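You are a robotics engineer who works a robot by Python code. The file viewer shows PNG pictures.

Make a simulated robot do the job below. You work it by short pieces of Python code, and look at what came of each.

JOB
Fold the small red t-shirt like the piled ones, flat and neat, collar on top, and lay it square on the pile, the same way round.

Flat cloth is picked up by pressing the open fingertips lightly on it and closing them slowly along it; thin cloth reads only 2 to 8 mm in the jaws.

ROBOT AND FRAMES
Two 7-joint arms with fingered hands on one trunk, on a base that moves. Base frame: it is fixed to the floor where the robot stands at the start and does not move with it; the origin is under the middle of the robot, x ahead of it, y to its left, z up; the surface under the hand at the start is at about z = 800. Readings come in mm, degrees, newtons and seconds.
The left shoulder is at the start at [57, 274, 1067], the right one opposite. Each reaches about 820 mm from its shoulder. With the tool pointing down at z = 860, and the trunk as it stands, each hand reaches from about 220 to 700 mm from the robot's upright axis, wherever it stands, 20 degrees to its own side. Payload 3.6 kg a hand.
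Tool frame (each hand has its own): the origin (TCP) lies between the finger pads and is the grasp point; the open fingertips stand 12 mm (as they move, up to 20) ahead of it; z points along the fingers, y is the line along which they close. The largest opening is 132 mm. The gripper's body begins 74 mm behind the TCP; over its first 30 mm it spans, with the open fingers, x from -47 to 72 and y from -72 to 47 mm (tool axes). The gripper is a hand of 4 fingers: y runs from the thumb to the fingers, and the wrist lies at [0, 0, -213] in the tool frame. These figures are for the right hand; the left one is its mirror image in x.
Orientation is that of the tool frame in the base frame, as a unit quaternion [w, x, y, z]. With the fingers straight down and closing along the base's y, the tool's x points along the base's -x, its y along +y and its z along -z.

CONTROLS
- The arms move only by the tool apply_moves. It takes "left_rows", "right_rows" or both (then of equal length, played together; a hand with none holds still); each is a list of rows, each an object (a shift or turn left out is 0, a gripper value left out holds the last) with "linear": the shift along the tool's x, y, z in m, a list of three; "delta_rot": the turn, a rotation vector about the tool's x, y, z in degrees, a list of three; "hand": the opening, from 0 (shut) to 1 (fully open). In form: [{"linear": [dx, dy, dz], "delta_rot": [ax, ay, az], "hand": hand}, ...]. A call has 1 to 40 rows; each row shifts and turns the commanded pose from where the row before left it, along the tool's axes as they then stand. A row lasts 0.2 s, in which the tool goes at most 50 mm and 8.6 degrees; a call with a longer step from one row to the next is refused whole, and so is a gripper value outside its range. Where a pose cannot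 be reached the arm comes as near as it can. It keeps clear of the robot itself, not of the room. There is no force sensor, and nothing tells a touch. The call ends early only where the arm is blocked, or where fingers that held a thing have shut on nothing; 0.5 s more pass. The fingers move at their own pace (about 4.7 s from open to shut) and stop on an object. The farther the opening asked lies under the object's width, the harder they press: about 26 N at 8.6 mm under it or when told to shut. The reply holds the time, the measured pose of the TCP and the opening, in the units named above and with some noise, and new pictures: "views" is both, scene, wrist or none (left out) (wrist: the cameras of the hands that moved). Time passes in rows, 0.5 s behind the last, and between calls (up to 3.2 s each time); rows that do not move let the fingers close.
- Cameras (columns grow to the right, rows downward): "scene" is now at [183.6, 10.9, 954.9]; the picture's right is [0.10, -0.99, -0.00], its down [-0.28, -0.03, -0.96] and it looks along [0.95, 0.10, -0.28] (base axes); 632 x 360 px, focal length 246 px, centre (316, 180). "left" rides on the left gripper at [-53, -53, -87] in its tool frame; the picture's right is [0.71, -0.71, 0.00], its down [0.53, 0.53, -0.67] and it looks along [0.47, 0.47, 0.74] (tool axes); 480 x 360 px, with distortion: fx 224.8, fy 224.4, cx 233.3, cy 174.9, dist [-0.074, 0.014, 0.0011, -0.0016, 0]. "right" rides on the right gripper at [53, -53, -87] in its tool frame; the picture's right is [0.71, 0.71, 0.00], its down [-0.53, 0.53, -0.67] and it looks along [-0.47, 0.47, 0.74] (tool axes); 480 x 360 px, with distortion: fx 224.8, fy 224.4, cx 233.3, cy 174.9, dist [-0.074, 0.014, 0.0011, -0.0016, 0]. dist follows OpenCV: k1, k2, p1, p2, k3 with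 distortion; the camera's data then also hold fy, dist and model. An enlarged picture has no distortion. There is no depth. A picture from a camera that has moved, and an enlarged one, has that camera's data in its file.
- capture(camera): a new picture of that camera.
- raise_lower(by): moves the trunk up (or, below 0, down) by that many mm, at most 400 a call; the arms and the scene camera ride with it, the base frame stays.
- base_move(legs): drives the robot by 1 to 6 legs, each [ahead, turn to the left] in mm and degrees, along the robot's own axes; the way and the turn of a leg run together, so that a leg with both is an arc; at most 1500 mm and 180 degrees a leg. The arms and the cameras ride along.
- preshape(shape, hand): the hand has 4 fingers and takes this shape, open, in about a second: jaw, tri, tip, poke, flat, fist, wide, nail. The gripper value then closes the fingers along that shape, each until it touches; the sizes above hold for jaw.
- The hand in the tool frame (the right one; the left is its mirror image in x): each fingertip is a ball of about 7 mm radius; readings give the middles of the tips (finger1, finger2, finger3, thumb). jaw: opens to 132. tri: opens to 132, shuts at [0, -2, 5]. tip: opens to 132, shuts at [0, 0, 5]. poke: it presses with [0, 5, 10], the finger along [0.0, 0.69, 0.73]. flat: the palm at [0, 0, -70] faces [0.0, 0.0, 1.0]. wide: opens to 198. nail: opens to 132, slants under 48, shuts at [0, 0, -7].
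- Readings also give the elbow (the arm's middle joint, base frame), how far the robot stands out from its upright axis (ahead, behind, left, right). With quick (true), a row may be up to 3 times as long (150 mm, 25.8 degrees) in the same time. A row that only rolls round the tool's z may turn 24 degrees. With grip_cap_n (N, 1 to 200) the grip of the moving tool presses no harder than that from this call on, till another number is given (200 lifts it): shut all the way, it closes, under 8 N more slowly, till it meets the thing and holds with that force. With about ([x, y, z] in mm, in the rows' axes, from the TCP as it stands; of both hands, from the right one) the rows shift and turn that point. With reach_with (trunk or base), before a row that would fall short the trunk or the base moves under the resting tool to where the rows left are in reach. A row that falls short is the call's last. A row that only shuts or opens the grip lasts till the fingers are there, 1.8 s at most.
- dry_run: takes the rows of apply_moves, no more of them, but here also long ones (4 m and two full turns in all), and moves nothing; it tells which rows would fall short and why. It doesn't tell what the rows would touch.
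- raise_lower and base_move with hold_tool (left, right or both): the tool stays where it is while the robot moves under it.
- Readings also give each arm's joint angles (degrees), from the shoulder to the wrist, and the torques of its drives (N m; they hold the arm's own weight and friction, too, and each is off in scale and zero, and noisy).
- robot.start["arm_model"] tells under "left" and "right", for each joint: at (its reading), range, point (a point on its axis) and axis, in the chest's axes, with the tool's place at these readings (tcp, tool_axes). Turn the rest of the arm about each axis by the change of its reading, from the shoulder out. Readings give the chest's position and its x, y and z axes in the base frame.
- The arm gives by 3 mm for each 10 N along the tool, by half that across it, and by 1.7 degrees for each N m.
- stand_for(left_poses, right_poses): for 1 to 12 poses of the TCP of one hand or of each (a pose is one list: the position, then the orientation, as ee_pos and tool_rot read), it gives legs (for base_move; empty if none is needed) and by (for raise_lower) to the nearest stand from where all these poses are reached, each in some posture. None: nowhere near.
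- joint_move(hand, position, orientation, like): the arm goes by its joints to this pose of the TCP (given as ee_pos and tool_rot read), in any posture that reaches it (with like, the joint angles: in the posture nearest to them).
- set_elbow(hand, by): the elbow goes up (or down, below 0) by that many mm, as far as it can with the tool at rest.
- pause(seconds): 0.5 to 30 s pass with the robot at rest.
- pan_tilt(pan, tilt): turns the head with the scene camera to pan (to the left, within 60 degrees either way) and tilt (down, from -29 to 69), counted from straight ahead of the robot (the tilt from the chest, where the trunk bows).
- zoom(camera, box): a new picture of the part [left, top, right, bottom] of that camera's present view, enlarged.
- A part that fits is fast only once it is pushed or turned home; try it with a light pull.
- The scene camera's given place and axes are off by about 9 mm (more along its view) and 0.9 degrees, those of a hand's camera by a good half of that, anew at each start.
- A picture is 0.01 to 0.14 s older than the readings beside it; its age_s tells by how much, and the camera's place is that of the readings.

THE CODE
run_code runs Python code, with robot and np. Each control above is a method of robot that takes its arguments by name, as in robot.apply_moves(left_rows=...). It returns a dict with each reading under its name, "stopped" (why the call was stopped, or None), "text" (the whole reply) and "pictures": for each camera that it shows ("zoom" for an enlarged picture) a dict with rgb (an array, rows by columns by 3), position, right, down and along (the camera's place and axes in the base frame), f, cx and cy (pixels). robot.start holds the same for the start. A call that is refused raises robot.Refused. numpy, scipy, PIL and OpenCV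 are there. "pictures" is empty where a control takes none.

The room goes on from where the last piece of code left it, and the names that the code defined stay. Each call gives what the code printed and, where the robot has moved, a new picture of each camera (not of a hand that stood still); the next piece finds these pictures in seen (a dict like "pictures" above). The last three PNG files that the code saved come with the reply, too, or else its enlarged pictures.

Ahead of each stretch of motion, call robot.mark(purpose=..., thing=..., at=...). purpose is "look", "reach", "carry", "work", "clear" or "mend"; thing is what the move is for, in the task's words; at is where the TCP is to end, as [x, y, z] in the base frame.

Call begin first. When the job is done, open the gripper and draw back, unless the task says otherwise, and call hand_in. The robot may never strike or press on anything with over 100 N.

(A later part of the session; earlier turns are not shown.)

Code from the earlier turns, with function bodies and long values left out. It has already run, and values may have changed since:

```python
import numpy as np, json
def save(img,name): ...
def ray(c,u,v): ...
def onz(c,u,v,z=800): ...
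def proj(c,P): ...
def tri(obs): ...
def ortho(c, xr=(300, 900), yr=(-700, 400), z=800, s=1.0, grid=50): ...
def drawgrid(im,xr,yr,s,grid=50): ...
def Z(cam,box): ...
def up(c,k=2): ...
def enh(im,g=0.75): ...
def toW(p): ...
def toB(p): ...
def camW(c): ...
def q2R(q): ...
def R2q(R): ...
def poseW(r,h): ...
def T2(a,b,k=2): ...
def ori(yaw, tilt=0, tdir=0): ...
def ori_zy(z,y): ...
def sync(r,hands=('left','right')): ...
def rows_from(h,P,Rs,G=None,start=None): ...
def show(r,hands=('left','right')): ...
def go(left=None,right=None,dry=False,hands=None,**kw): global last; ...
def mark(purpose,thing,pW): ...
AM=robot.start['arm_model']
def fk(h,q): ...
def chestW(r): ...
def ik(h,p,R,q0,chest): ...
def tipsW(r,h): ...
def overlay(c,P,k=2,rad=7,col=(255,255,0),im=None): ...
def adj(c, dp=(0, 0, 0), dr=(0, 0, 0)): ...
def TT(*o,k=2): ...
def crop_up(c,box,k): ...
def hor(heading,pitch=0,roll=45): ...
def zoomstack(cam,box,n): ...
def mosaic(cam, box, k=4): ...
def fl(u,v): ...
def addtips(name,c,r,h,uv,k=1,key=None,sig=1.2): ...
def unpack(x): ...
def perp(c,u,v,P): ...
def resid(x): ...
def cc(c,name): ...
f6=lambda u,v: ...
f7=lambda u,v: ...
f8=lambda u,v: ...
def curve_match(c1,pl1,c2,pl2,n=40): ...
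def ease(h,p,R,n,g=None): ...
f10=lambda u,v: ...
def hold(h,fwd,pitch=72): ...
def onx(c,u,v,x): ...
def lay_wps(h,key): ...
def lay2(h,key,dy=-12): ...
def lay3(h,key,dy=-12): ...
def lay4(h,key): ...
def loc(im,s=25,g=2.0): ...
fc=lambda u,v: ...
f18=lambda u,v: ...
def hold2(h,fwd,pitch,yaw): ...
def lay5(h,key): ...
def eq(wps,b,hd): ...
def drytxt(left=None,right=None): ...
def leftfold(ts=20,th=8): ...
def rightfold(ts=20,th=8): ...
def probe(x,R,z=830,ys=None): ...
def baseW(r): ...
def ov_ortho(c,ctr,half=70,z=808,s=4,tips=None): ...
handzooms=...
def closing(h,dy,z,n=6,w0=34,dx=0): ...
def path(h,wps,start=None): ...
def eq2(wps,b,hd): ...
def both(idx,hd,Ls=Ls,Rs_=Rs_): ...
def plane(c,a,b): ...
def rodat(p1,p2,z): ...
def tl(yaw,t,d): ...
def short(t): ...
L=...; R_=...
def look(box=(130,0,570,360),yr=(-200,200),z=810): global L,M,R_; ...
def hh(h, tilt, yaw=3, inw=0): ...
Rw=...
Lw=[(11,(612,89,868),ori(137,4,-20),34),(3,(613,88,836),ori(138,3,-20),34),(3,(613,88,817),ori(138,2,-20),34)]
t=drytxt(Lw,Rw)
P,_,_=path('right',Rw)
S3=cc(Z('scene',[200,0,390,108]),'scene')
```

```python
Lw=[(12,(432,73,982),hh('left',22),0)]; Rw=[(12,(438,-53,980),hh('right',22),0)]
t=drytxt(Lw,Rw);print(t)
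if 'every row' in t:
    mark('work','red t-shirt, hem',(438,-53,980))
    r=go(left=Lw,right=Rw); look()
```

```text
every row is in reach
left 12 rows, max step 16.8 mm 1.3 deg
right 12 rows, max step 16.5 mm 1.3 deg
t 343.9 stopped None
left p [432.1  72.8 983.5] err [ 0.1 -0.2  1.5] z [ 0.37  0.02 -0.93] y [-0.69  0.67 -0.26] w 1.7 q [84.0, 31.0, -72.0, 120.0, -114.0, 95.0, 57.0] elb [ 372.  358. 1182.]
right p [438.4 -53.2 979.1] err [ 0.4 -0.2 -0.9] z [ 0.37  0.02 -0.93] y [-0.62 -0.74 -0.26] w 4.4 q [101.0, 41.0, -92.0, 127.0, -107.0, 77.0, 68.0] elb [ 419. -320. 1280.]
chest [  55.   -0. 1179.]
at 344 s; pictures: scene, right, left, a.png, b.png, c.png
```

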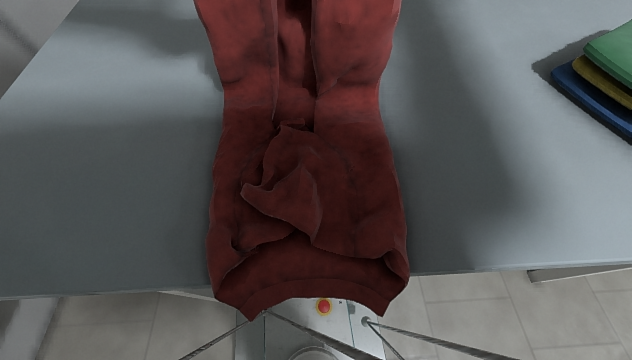

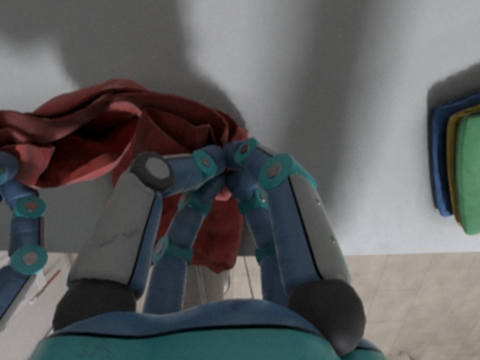

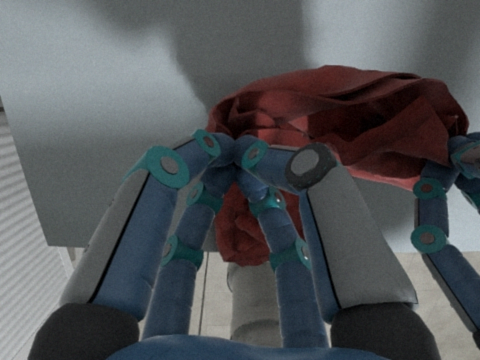

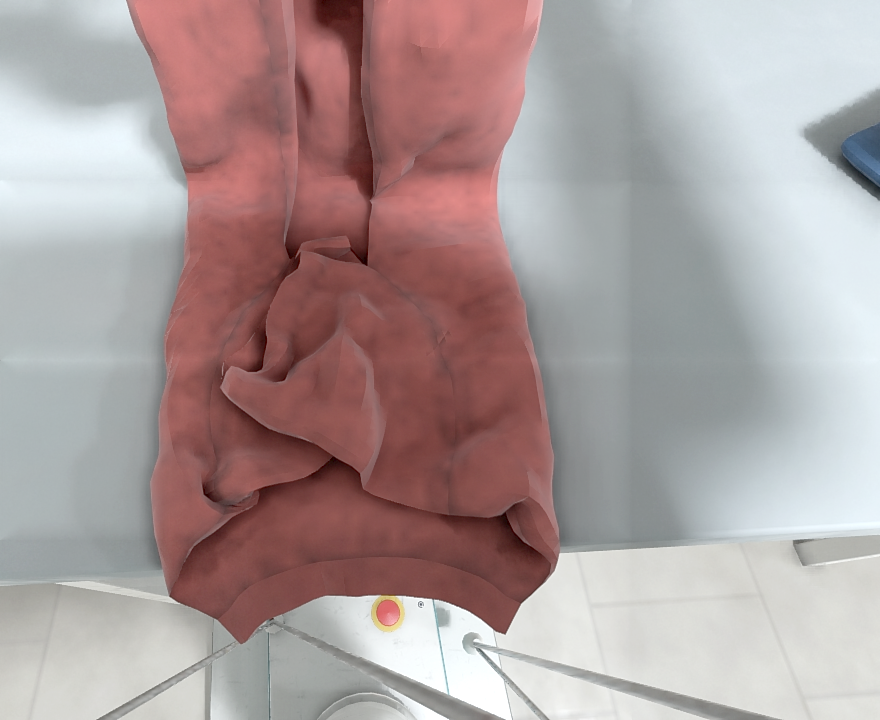

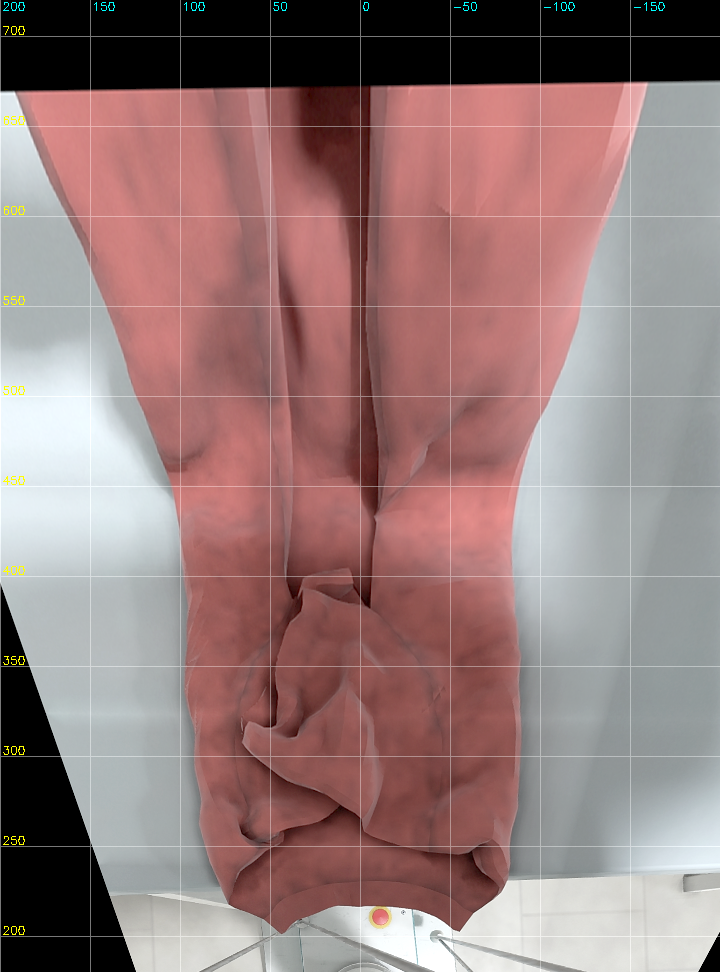

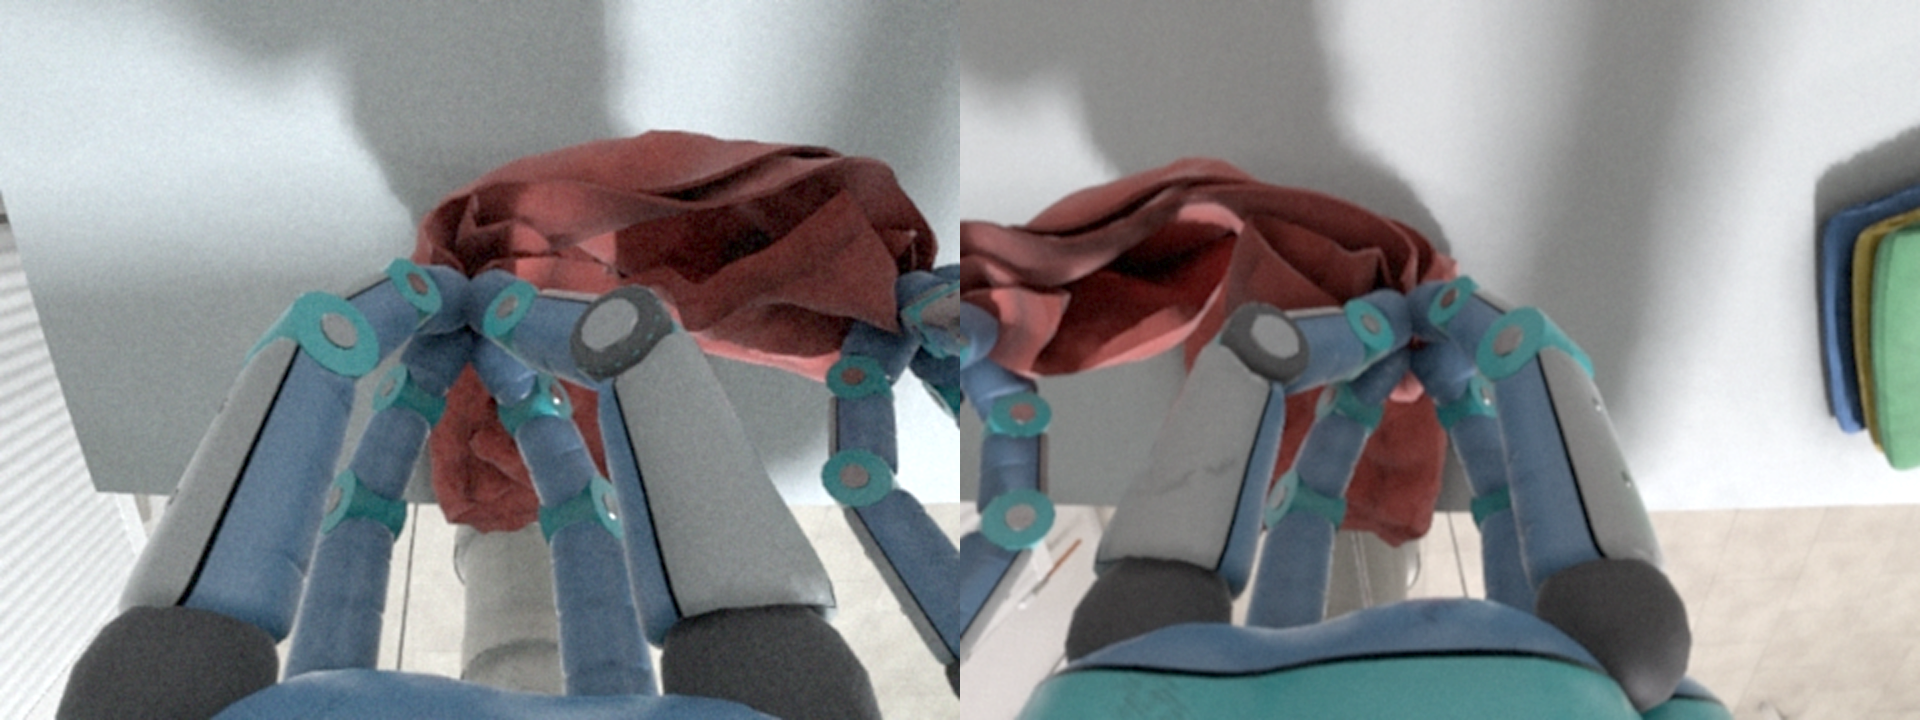

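```python
mark('work','red t-shirt, hem',(438,-53,980))
r=robot.base_move(legs=[[-268,0]],hold_tool='both'); last=r; show(r); sync(r); print(baseW(r)); b0,_=baseW(r)
r=robot.pan_tilt(pan=0,tilt=32); last=r
M=cc(mosaic('scene',[190,60,440,290],3.5),'scene'); save(enh(M['rgb'],0.6),'a.png'); print(M['position'])
save(enh(ortho(M,(170,520),(-150,150),806,2.5),0.6),'b.png')
```

```text
t 350.2 stopped None
left p [430.4  71.9 983.9] err [-1.6 -1.1  1.9] z [ 0.38  0.02 -0.93] y [-0.69  0.67 -0.27] w 1.7 q [90.0, 14.0, -71.0, 44.0, -109.0, 74.0, 2.0] elb [ 114.  237. 1186.]
right p [437.8 -52.9 979.4] err [-0.2  0.1 -0.6] z [ 0.37  0.02 -0.93] y [-0.62 -0.74 -0.26] w 4.4 q [95.0, 24.0, -90.0, 55.0, -94.0, 67.0, 10.0] elb [ 163. -267. 1222.]
chest [-212.  -24. 1178.]
(array([-217.2,  -26.2]), np.float64(5.4))
[ -35.64933273  -13.17912119 1065.95657756]
at 352 s; pictures: scene, a.png, b.png
```

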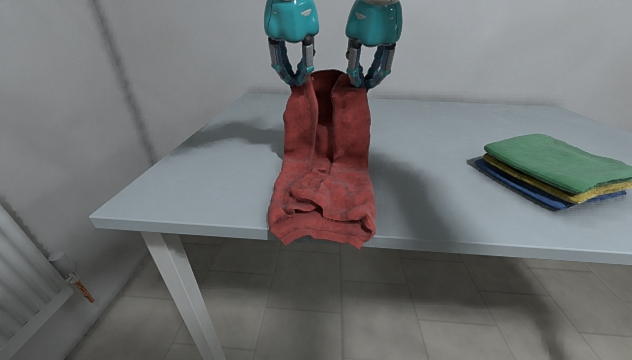

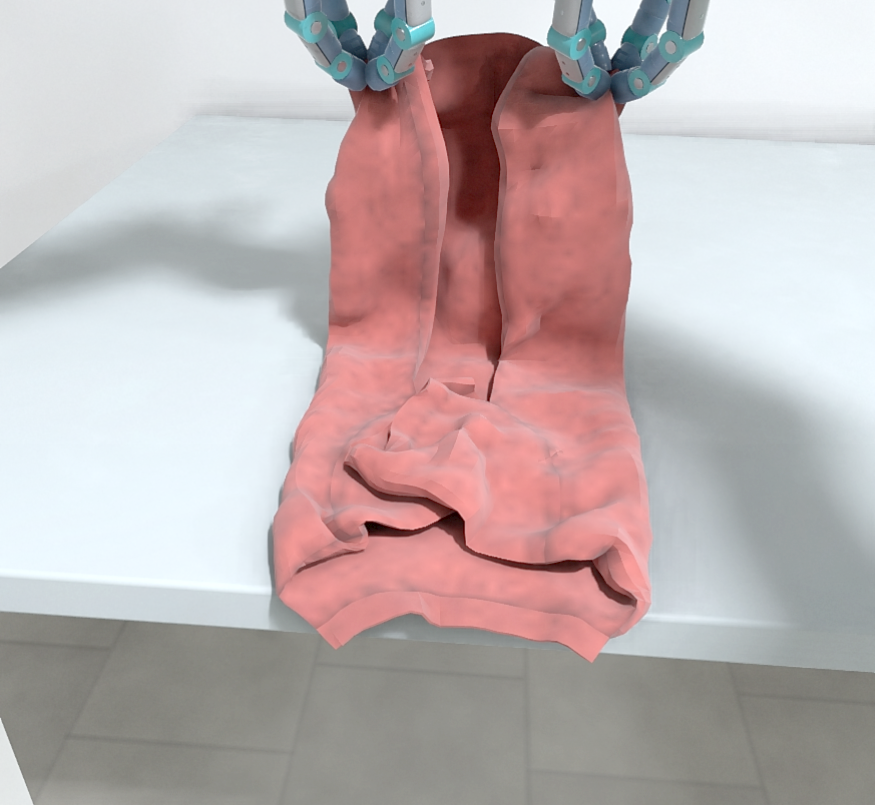

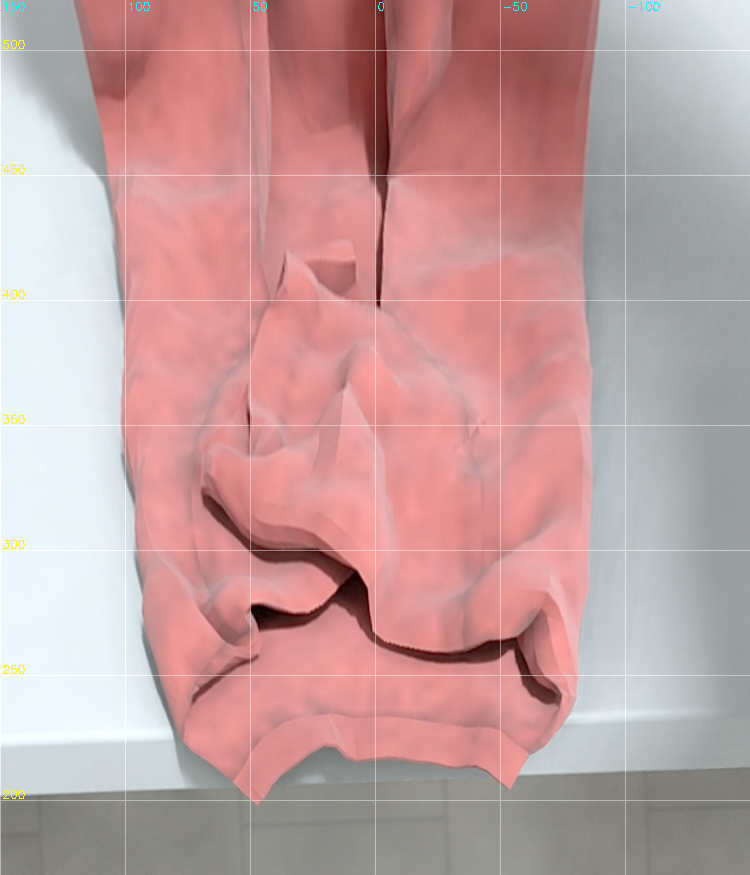

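```python
Lw=[(7,(352,67,938),hh('left',54),0),(8,(280,62,868),hh('left',86),0)]
Rw=[(7,(358,-59,937),hh('right',54),0),(8,(286,-64,868),hh('right',86),0)]
t=drytxt(Lw,Rw);print(t)
def look2():
    global M,L,R_
    M=cc(mosaic('scene',[190,90,440,290],3.5),'scene'); save(enh(M['rgb'],0.6),'a.png')
    L=cc(robot.capture(camera='left')['pictures']['left'],'left');R_=cc(robot.capture(camera='right')['pictures']['right'],'right')
    save(np.hstack([enh(up(L,2))[::-1,::-1],enh(up(R_,2))[::-1,::-1]]),'c.png')
if 'every row' in t:
    mark('work','red t-shirt, hem',(286,-64,868))
    r=go(left=Lw,right=Rw); look2()
    save(np.hstack([enh(ortho(c,(170,520),(-150,150),815,2),0.6) for c in (L,M,R_)]),'b.png')
```

```text
every row is in reach
left 15 rows, max step 13.4 mm 4.6 deg
right 15 rows, max step 13.4 mm 4.6 deg
t 355.2 stopped None
left p [280.6  62.1 867.6] err [ 0.6  0.1 -0.4] z [ 1.    0.05 -0.07] y [-0.09  0.71 -0.7 ] w 1.7 q [93.0, -3.0, -139.0, 92.0, -164.0, 99.0, 114.0] elb [  98.  164. 1150.]
right p [286.4 -64.  868.3] err [0.4 0.  0.3] z [ 1.    0.05 -0.07] y [-0.02 -0.71 -0.71] w 4.4 q [91.0, 2.0, -139.0, 96.0, -164.0, 104.0, 115.0] elb [ 137. -177. 1148.]
chest [-212.  -25. 1178.]
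at 355 s; pictures: scene, right, left, a.png, c.png, b.png
```

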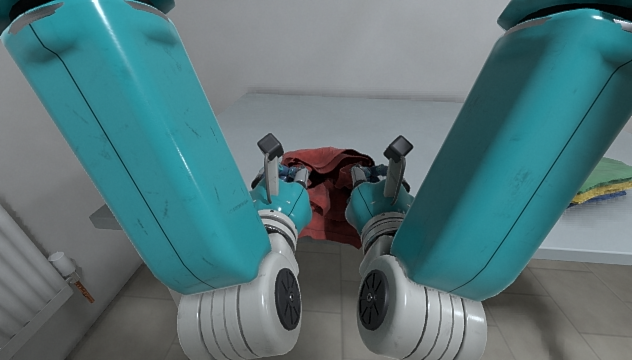

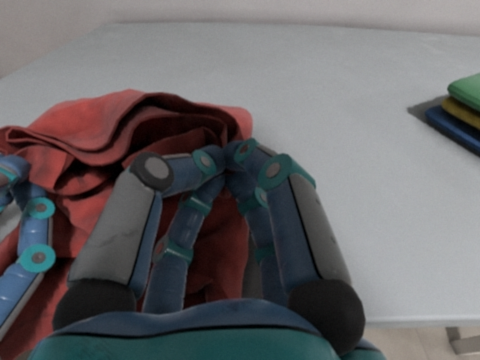

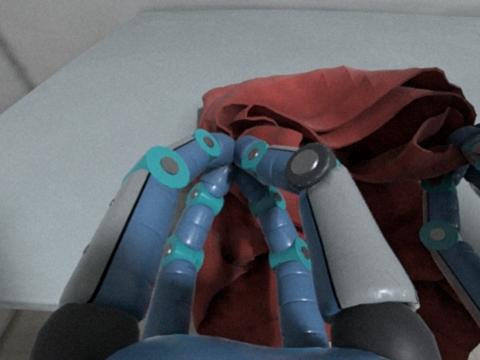

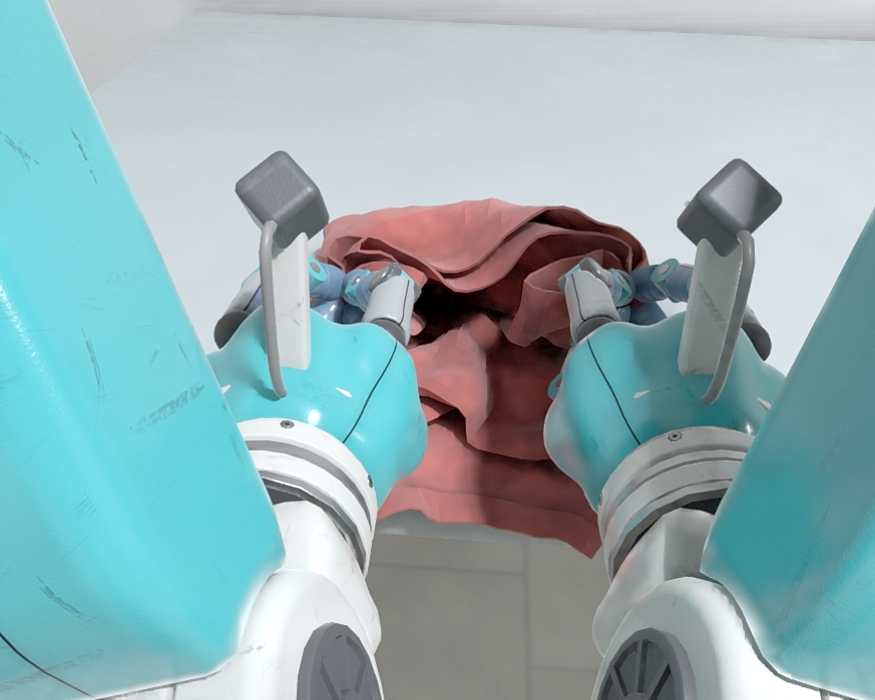

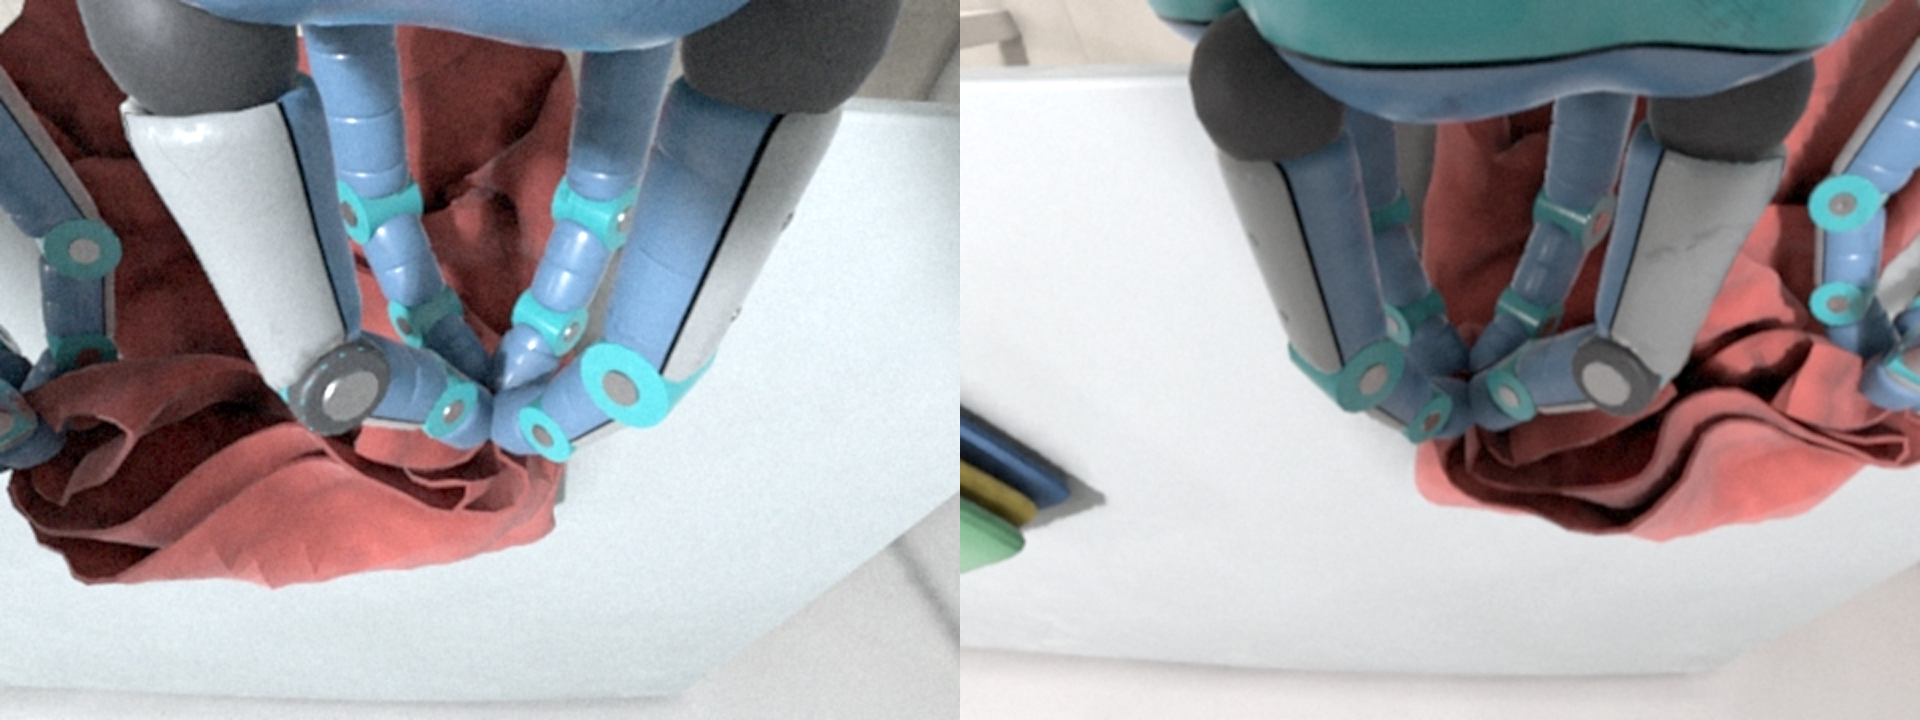

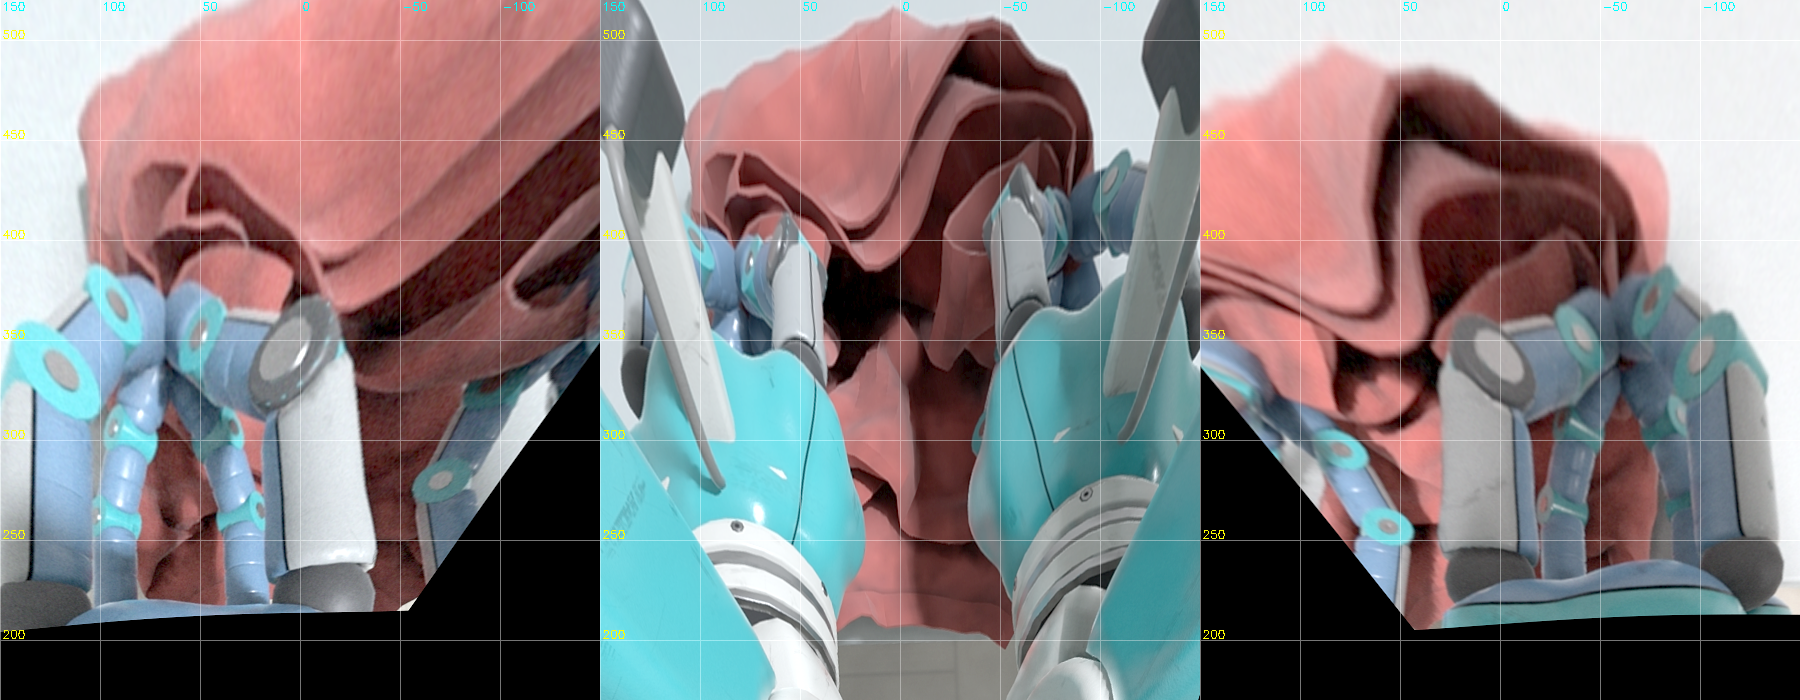

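```python
print(AM['left']['range'])
for tt in (94,90,86):
    Lw=[(7,(242,60,860),hh('left',tt),0)]; Rw=[(7,(248,-66,860),hh('right',tt),0)]
    t=drytxt(Lw,Rw);print(tt,t[:500])
    if 'every row' in t: break
def look2():
    global M,L,R_
    M=cc(mosaic('scene',[190,90,440,290],3.5),'scene'); save(enh(M['rgb'],0.6),'a.png')
    L=cc(robot.capture(camera='left')['pictures']['left'],'left');R_=cc(robot.capture(camera='right')['pictures']['right'],'right')
    save(np.hstack([enh(up(L,2)),enh(up(R_,2))]),'c.png')
if 'every row' in t:
    mark('work','red t-shirt, hem',(248,-66,860))
    r=go(left=Lw,right=Rw); look2()
    save(np.hstack([enh(ortho(c,(170,520),(-150,150),825,2),0.6) for c in (L,M,R_)]),'b.png')
```

```text
[[-66.0, 170.0], [-23.0, 147.0], [-147.0, 147.0], [2.0, 144.0], [-164.0, 164.0], [-115.0, 115.0], [-172.0, 172.0]]
94 left hand would fall short: row 1, 2, 3, 4, 5, 6, 7 (row 1: the arm would meet the robot's body; short by 4.0 mm and 1.0 degrees; another posture of the arm reaches the last pose; with reach_with the robot looks for a place from which the rows are in reach)
90 left hand would fall short: row 2, 3, 4, 5, 6, 7 (row 2: the arm would meet the robot's body; short by 6.0 mm and 1.0 degrees; another posture of the arm reaches the last pose; with reach_with the robot looks for a place from which the rows are in reach)
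86 left hand would fall short: row 4, 5, 6, 7 (row 4: the arm would meet the robot's body; short by 5.0 mm and 0.0 degrees; another posture of the arm reaches the last pose; with reach_with the robot looks for a place from which the rows are in reach)
at 355 s; pictures: scene
```

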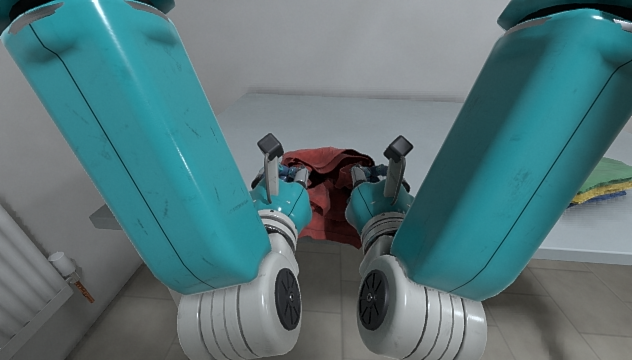

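```python
for inw in (6,12,18):
  for tt in (92,86):
    Lw=[(7,(242,60,860),hh('left',tt,3,inw),0),(6,(190,60,862),hh('left',tt-8,3,inw),0),(4,(175,62,822),hh('left',65,3,inw)),(3,(222,62,806),hh('left',65,3,inw))]
    Rw=[(7,(248,-66,860),hh('right',tt,3,inw),0),(6,(195,-66,862),hh('right',tt-8,3,inw),0),(4,(180,-66,822),hh('right',65,3,inw)),(3,(227,-66,806),hh('right',65,3,inw))]
    print(inw,tt,short(drytxt(Lw,Rw)))
```

```text
6 92 left:row 1, 2, 3, 4, 5, 6, 7 (row 1: meet the robot's body; short by 3.0 mm and 1.0 degrees || right:row 5, 6, 7 (row 5: meet the robot's body; short by 6.0 mm and 1.0 degrees
6 86 left:row 2, 3, 4, 5, 6, 7 (row 2: meet the robot's body; short by 5.0 mm and 1.0 degrees || right:row 7 (row 7: meet the robot's body; short by 7.0 mm and 1.0 degrees
12 92 left:row 1, 2, 3, 4, 5, 6, 7 (row 1: meet the robot's body; short by 4.0 mm and 2.0 degrees || right:row 4, 5, 6, 7 (row 4: meet the robot's body; short by 6.0 mm and 2.0 degrees
12 86 left:row 1, 2, 3, 4, 5, 6, 7 (row 1: meet the robot's body; short by 3.0 mm and 1.0 degrees || right:row 4, 5, 6, 7 (row 4: meet the robot's body; short by 6.0 mm and 2.0 degrees
18 92 left:row 1, 2, 3, 4, 5, 6, 7 (row 1: meet the robot's body; short by 4.0 mm and 2.0 degrees || right:row 3, 4, 5, 6, 7 (row 3: joint 3, 5 at its end (1 is at the shoulder); short by 5.0 mm and 3.0 degrees
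18 86 left:row 1, 2, 3, 4, 5, 6, 7 (row 1: meet the robot's body; short by 4.0 mm and 2.0 degrees || right:row 3, 4, 5, 6, 7 (row 3: joint 3, 5 at its end (1 is at the shoulder); short by 5.0 mm and 3.0 degrees
at 355 s; pictures: scene
```

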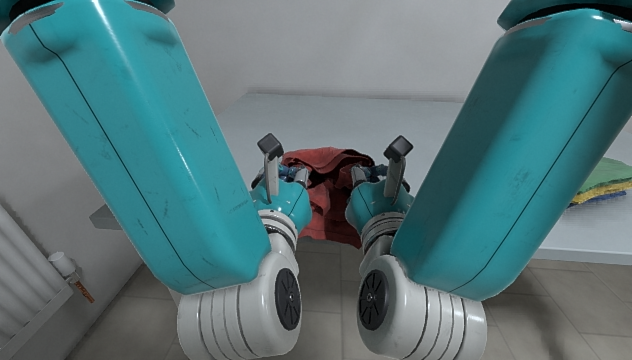

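```python
mark('work','red t-shirt, hem',(248,-66,860))
r=robot.set_elbow(hand='left',by=-150); show(r,['left'])
r=robot.set_elbow(hand='right',by=-150); show(r); last=r
for tt in (94,90,86):
    Lw=[(7,(242,60,862),hh('left',tt),0)]; Rw=[(7,(248,-66,862),hh('right',tt),0)]
    t=drytxt(Lw,Rw);print(tt,t[:500])
    if 'every row' in t: break
if 'every row' in t:
    r=go(left=Lw,right=Rw); look2()
    save(np.hstack([enh(ortho(c,(170,520),(-150,150),825,2),0.6) for c in (L,M,R_)]),'b.png')
```

```text
t 355.9 stopped None
left p [280.4  62.2 868.1] err [0.4 0.2 0.1] z [ 1.    0.05 -0.07] y [-0.09  0.71 -0.7 ] w 1.7 q [93.0, -3.0, -139.0, 92.0, -164.0, 99.0, 114.0] elb [  98.  164. 1149.]
chest [-212.  -25. 1178.]
t 356.4 stopped None
left p [280.4  62.2 868.1] err [0.4 0.2 0.1] z [ 1.    0.05 -0.07] y [-0.09  0.71 -0.7 ] w 1.7 q [93.0, -3.0, -139.0, 92.0, -164.0, 99.0, 114.0] elb [  98.  164. 1149.]
right p [286.5 -64.1 868.4] err [ 0.5 -0.1  0.4] z [ 1.    0.05 -0.07] y [-0.02 -0.71 -0.71] w 4.4 q [91.0, 2.0, -139.0, 96.0, -164.0, 104.0, 115.0] elb [ 137. -177. 1148.]
chest [-212.  -25. 1178.]
94 left hand would fall short: row 1, 2, 3, 4, 5, 6, 7 (row 1: the arm would meet the robot's body; short by 4.0 mm and 1.0 degrees; another posture of the arm reaches the last pose; with reach_with the robot looks for a place from which the rows are in reach)
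90 left hand would fall short: row 2, 3, 4, 5, 6, 7 (row 2: the arm would meet the robot's body; short by 6.0 mm and 1.0 degrees; another posture of the arm reaches the last pose; with reach_with the robot looks for a place from which the rows are in reach)
86 left hand would fall short: row 5, 6, 7 (row 5: the arm would meet the robot's body; short by 5.0 mm and 0.0 degrees; another posture of the arm reaches the last pose; with reach_with the robot looks for a place from which the rows are in reach)
at 356 s; pictures: scene
```

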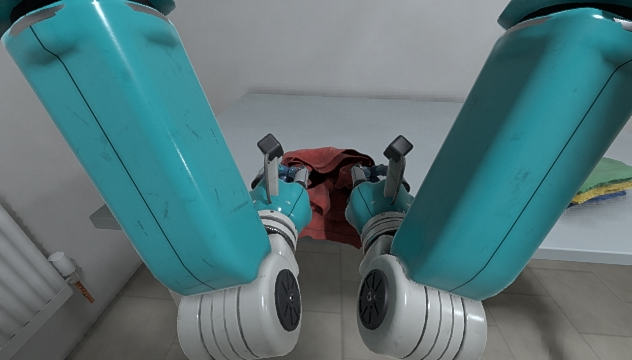

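```python
b1=(b0[0]-38*np.cos(np.radians(5.4)),b0[1]-38*np.sin(np.radians(5.4)))
for inw in (0,6):
  for tc in (62,55):
    Lw=[(3,(242,60,862),hh('left',86,3,0),0),(6,(195,60,864),hh('left',72,3,inw),0),(4,(180,62,826),hh('left',tc,3,inw)),(3,(222,62,806),hh('left',tc,3,inw)),(6,(330,62,930),hh('left',35,3,inw))]
    Rw=[(3,(248,-66,862),hh('right',86,3,0),0),(6,(200,-66,864),hh('right',72,3,inw),0),(4,(185,-66,826),hh('right',tc,3,inw)),(3,(227,-66,806),hh('right',tc,3,inw)),(6,(335,-66,930),hh('right',35,3,inw))]
    print(inw,tc,short(drytxt(eq2(Lw,b1,5.4),eq2(Rw,b1,5.4))))
```

```text
0 62 ok
0 55 ok
6 62 ok
6 55 ok
at 356 s; pictures: scene
```

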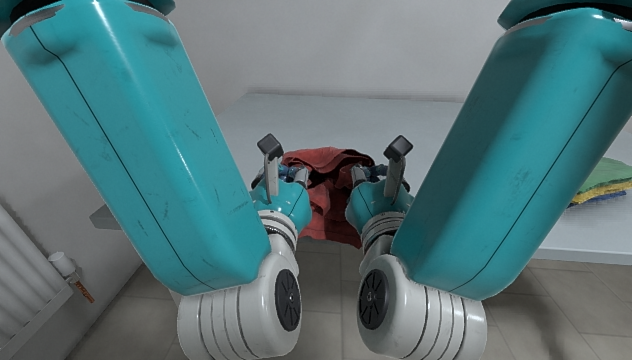

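```python
mark('work','red t-shirt, hem',(248,-67,868))
r=robot.base_move(legs=[[-38,0]]); last=r; sync(r); show(r); print(baseW(r)); b0,_=baseW(r)
look2()
save(np.hstack([enh(ortho(c,(170,520),(-150,150),825,2),0.6) for c in (L,M,R_)]),'b.png')
```

```text
t 358.0 stopped None
left p [242.5  58.7 868.4] err [0. 0. 0.] z [ 1.    0.05 -0.07] y [-0.09  0.71 -0.7 ] w 1.7 q [93.0, -3.0, -139.0, 92.0, -164.0, 99.0, 114.0] elb [  61.  160. 1149.]
right p [248.3 -67.5 868.6] err [0. 0. 0.] z [ 1.    0.05 -0.07] y [-0.02 -0.71 -0.71] w 4.4 q [91.0, 2.0, -139.0, 96.0, -164.0, 104.0, 115.0] elb [  99. -181. 1148.]
chest [-251.  -28. 1178.]
(array([-256.8,  -26.5]), np.float64(5.4))
at 358 s; pictures: scene, right, left, a.png, c.png, b.png
```

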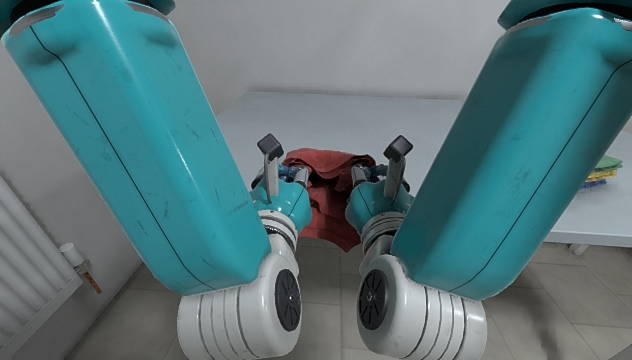

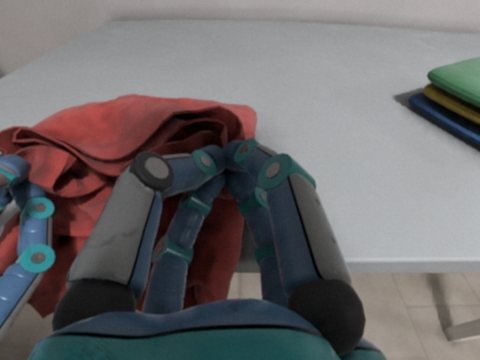

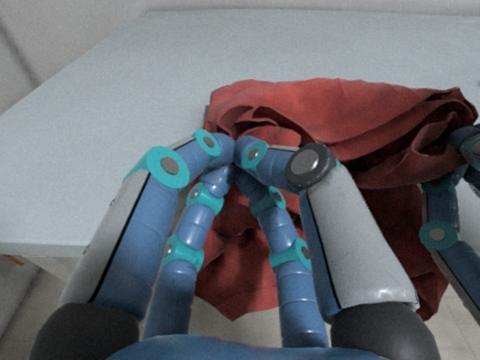

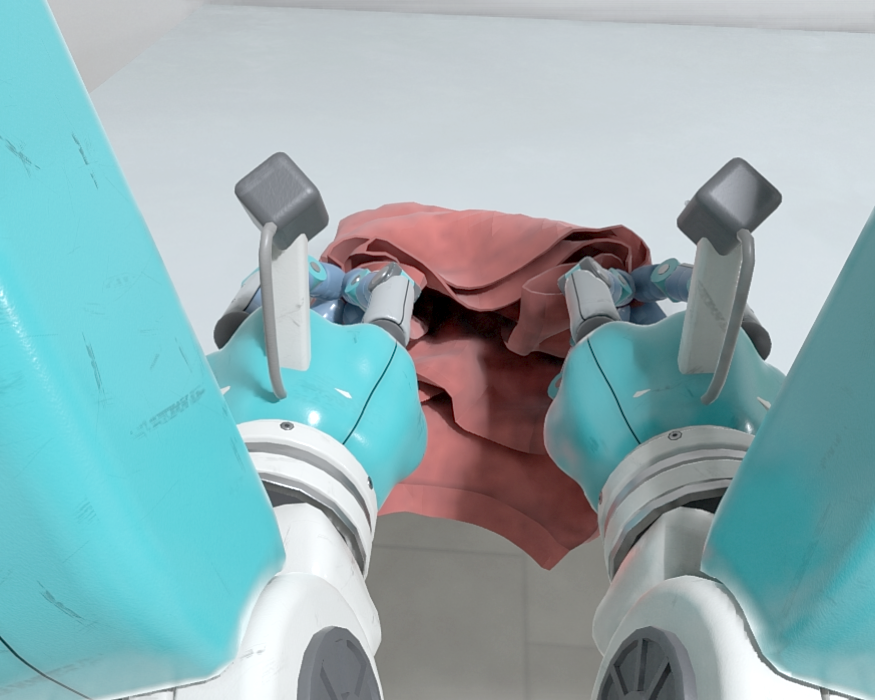

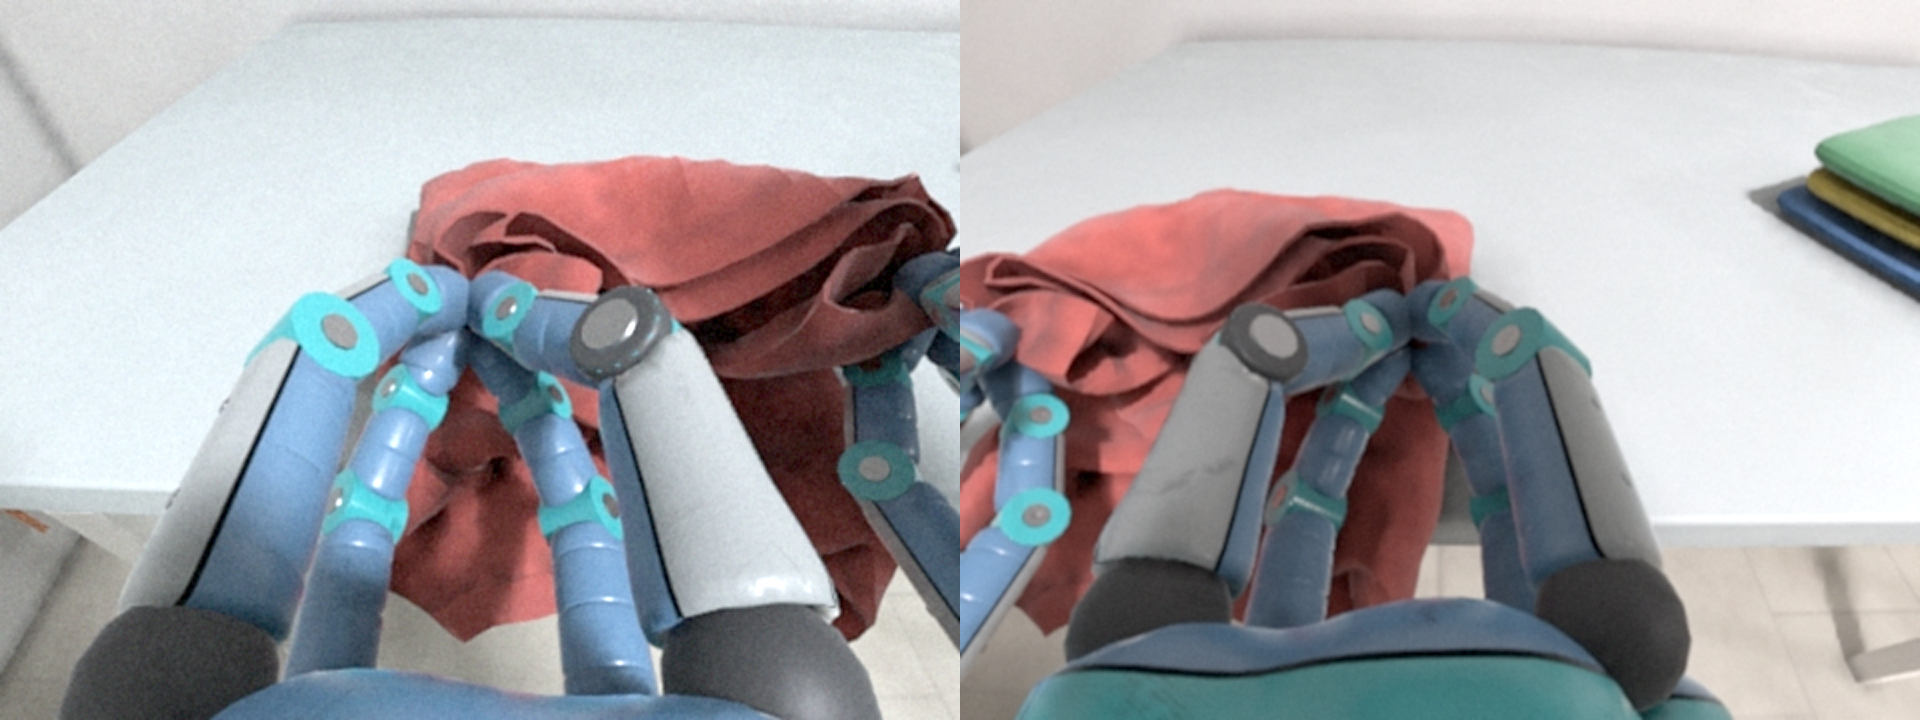

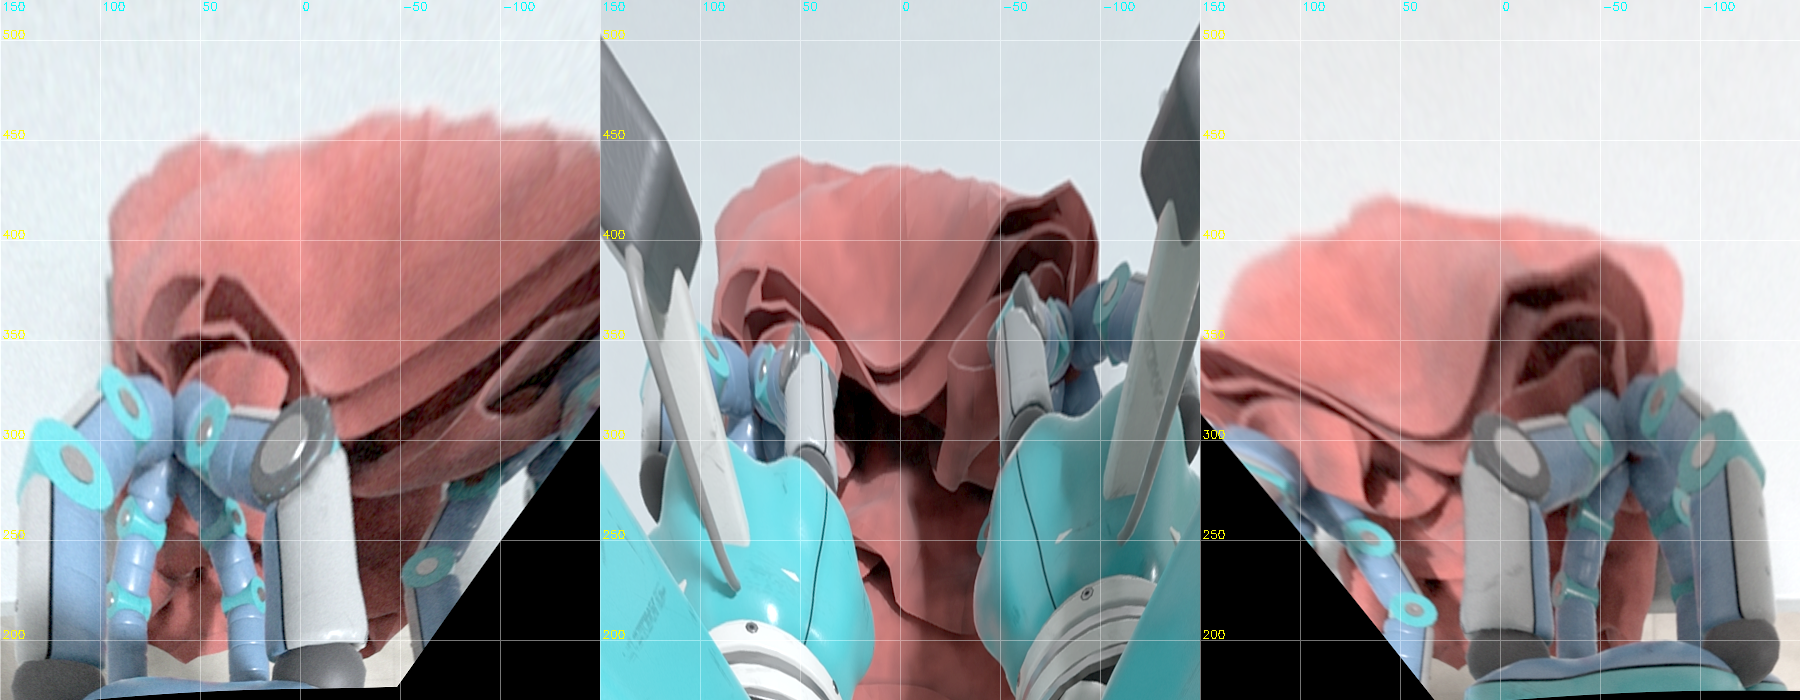

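```python
def T3(*o):
    P,e=tri([(c,u/k,v/k) for c,u,v,k in o]); return P.round(1),np.round(e,1)
print('left tip',T3((L,465,641,2),(R_,87,635,2)))
print('right tip',T3((L,850,641,2),(M,548,570,1)))
print('neck',T3((L,555,617,2),(M,440,514,1)))
print('edge L',[onz(L,u/2,v/2,801).round() for u,v in [(10,486),(150,492)]],'edge R',[onz(R_,u/2,v/2,801).round() for u,v in [(700,523),(950,521)]])
print(L['position'],R_['position'],M['position'])
for z in (820,830,840):
    print(z,'Lcorner',onz(L,425/2,185/2,z).round(),onz(M,345,215,z).round(),'Rcorner',onz(R_,505/2,217/2,z).round(),onz(M,640,235,z).round())
print('shadow L',onz(L,413/2,212/2,801).round())
Lz=cc(Z('left',[170,50,330,170]),'left');Rz=cc(Z('right',[150,60,310,180]),'right'); save(np.hstack([enh(up(Lz,2),0.6),enh(up(Rz,2),0.6)]),'c.png')
```

```text
left tip (array([194.7,  58. , 776.6]), array([2.5, 2.5]))
right tip (array([190.9, -50.3, 783.7]), array([12.2, 12.2]))
neck (array([211. ,  17.3, 770.6]), array([11.1, 11.1]))
edge L [array([227., 223., 801.]), array([229., 169., 801.])] edge R [array([ 231., -153.,  801.]), array([ 232., -247.,  801.])]
[166.86451919  54.74356352 941.3703236 ] [167.17911104 -74.78403783 949.93154135] [ -74.25623999  -16.67313231 1066.26108663]
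820 Lcorner [421.  95. 820.] [425.  93. 820.] Rcorner [398. -88. 820.] [427. -97. 820.]
830 Lcorner [400.  92. 830.] [405.  89. 830.] Rcorner [380. -87. 830.] [406. -94. 830.]
840 Lcorner [379.  89. 840.] [384.  84. 840.] Rcorner [363. -86. 840.] [386. -90. 840.]
shadow L [423. 105. 801.]
at 358 s; pictures: c.png
```

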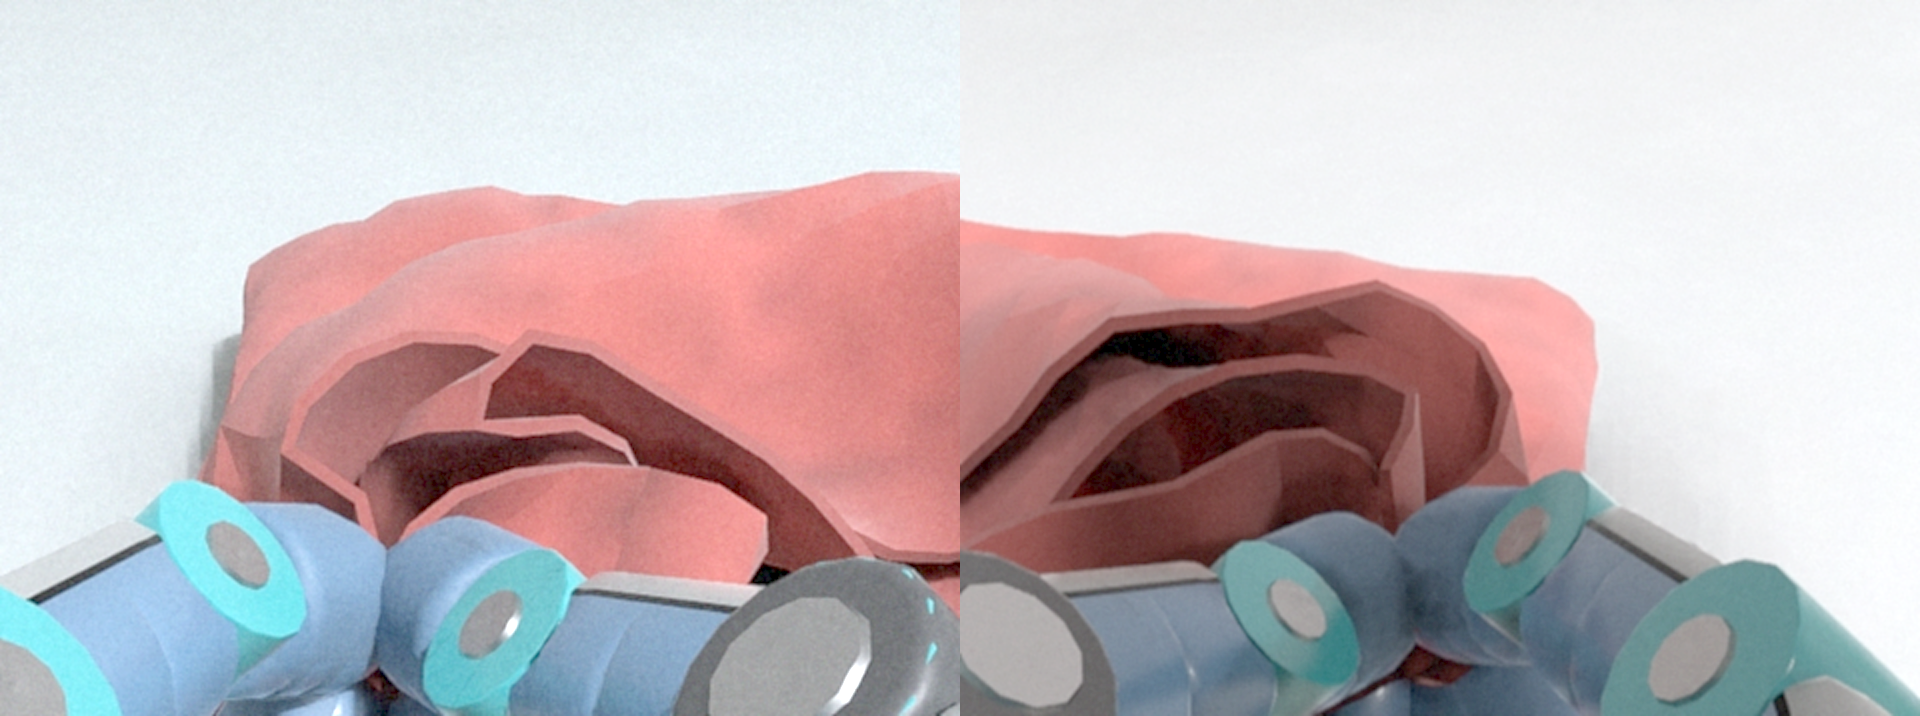

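```python
Lb=cc(Z('left',[180,190,470,360]),'left');Rb=cc(Z('right',[0,190,280,360]),'right'); save(np.hstack([enh(up(Lb,2),0.6),enh(up(Rb,2),0.6)]),'c.png')
Sb=cc(Z('scene',[285,180,385,270]),'scene'); save(enh(up(Sb,2),0.6),'a.png')
save(np.hstack([enh(ortho(c,(140,300),(-120,120),795,2.6,20),0.6) for c in (Lb,Sb,Rb)]),'b.png')
```

```text
at 358 s; pictures: c.png, a.png, b.png
```

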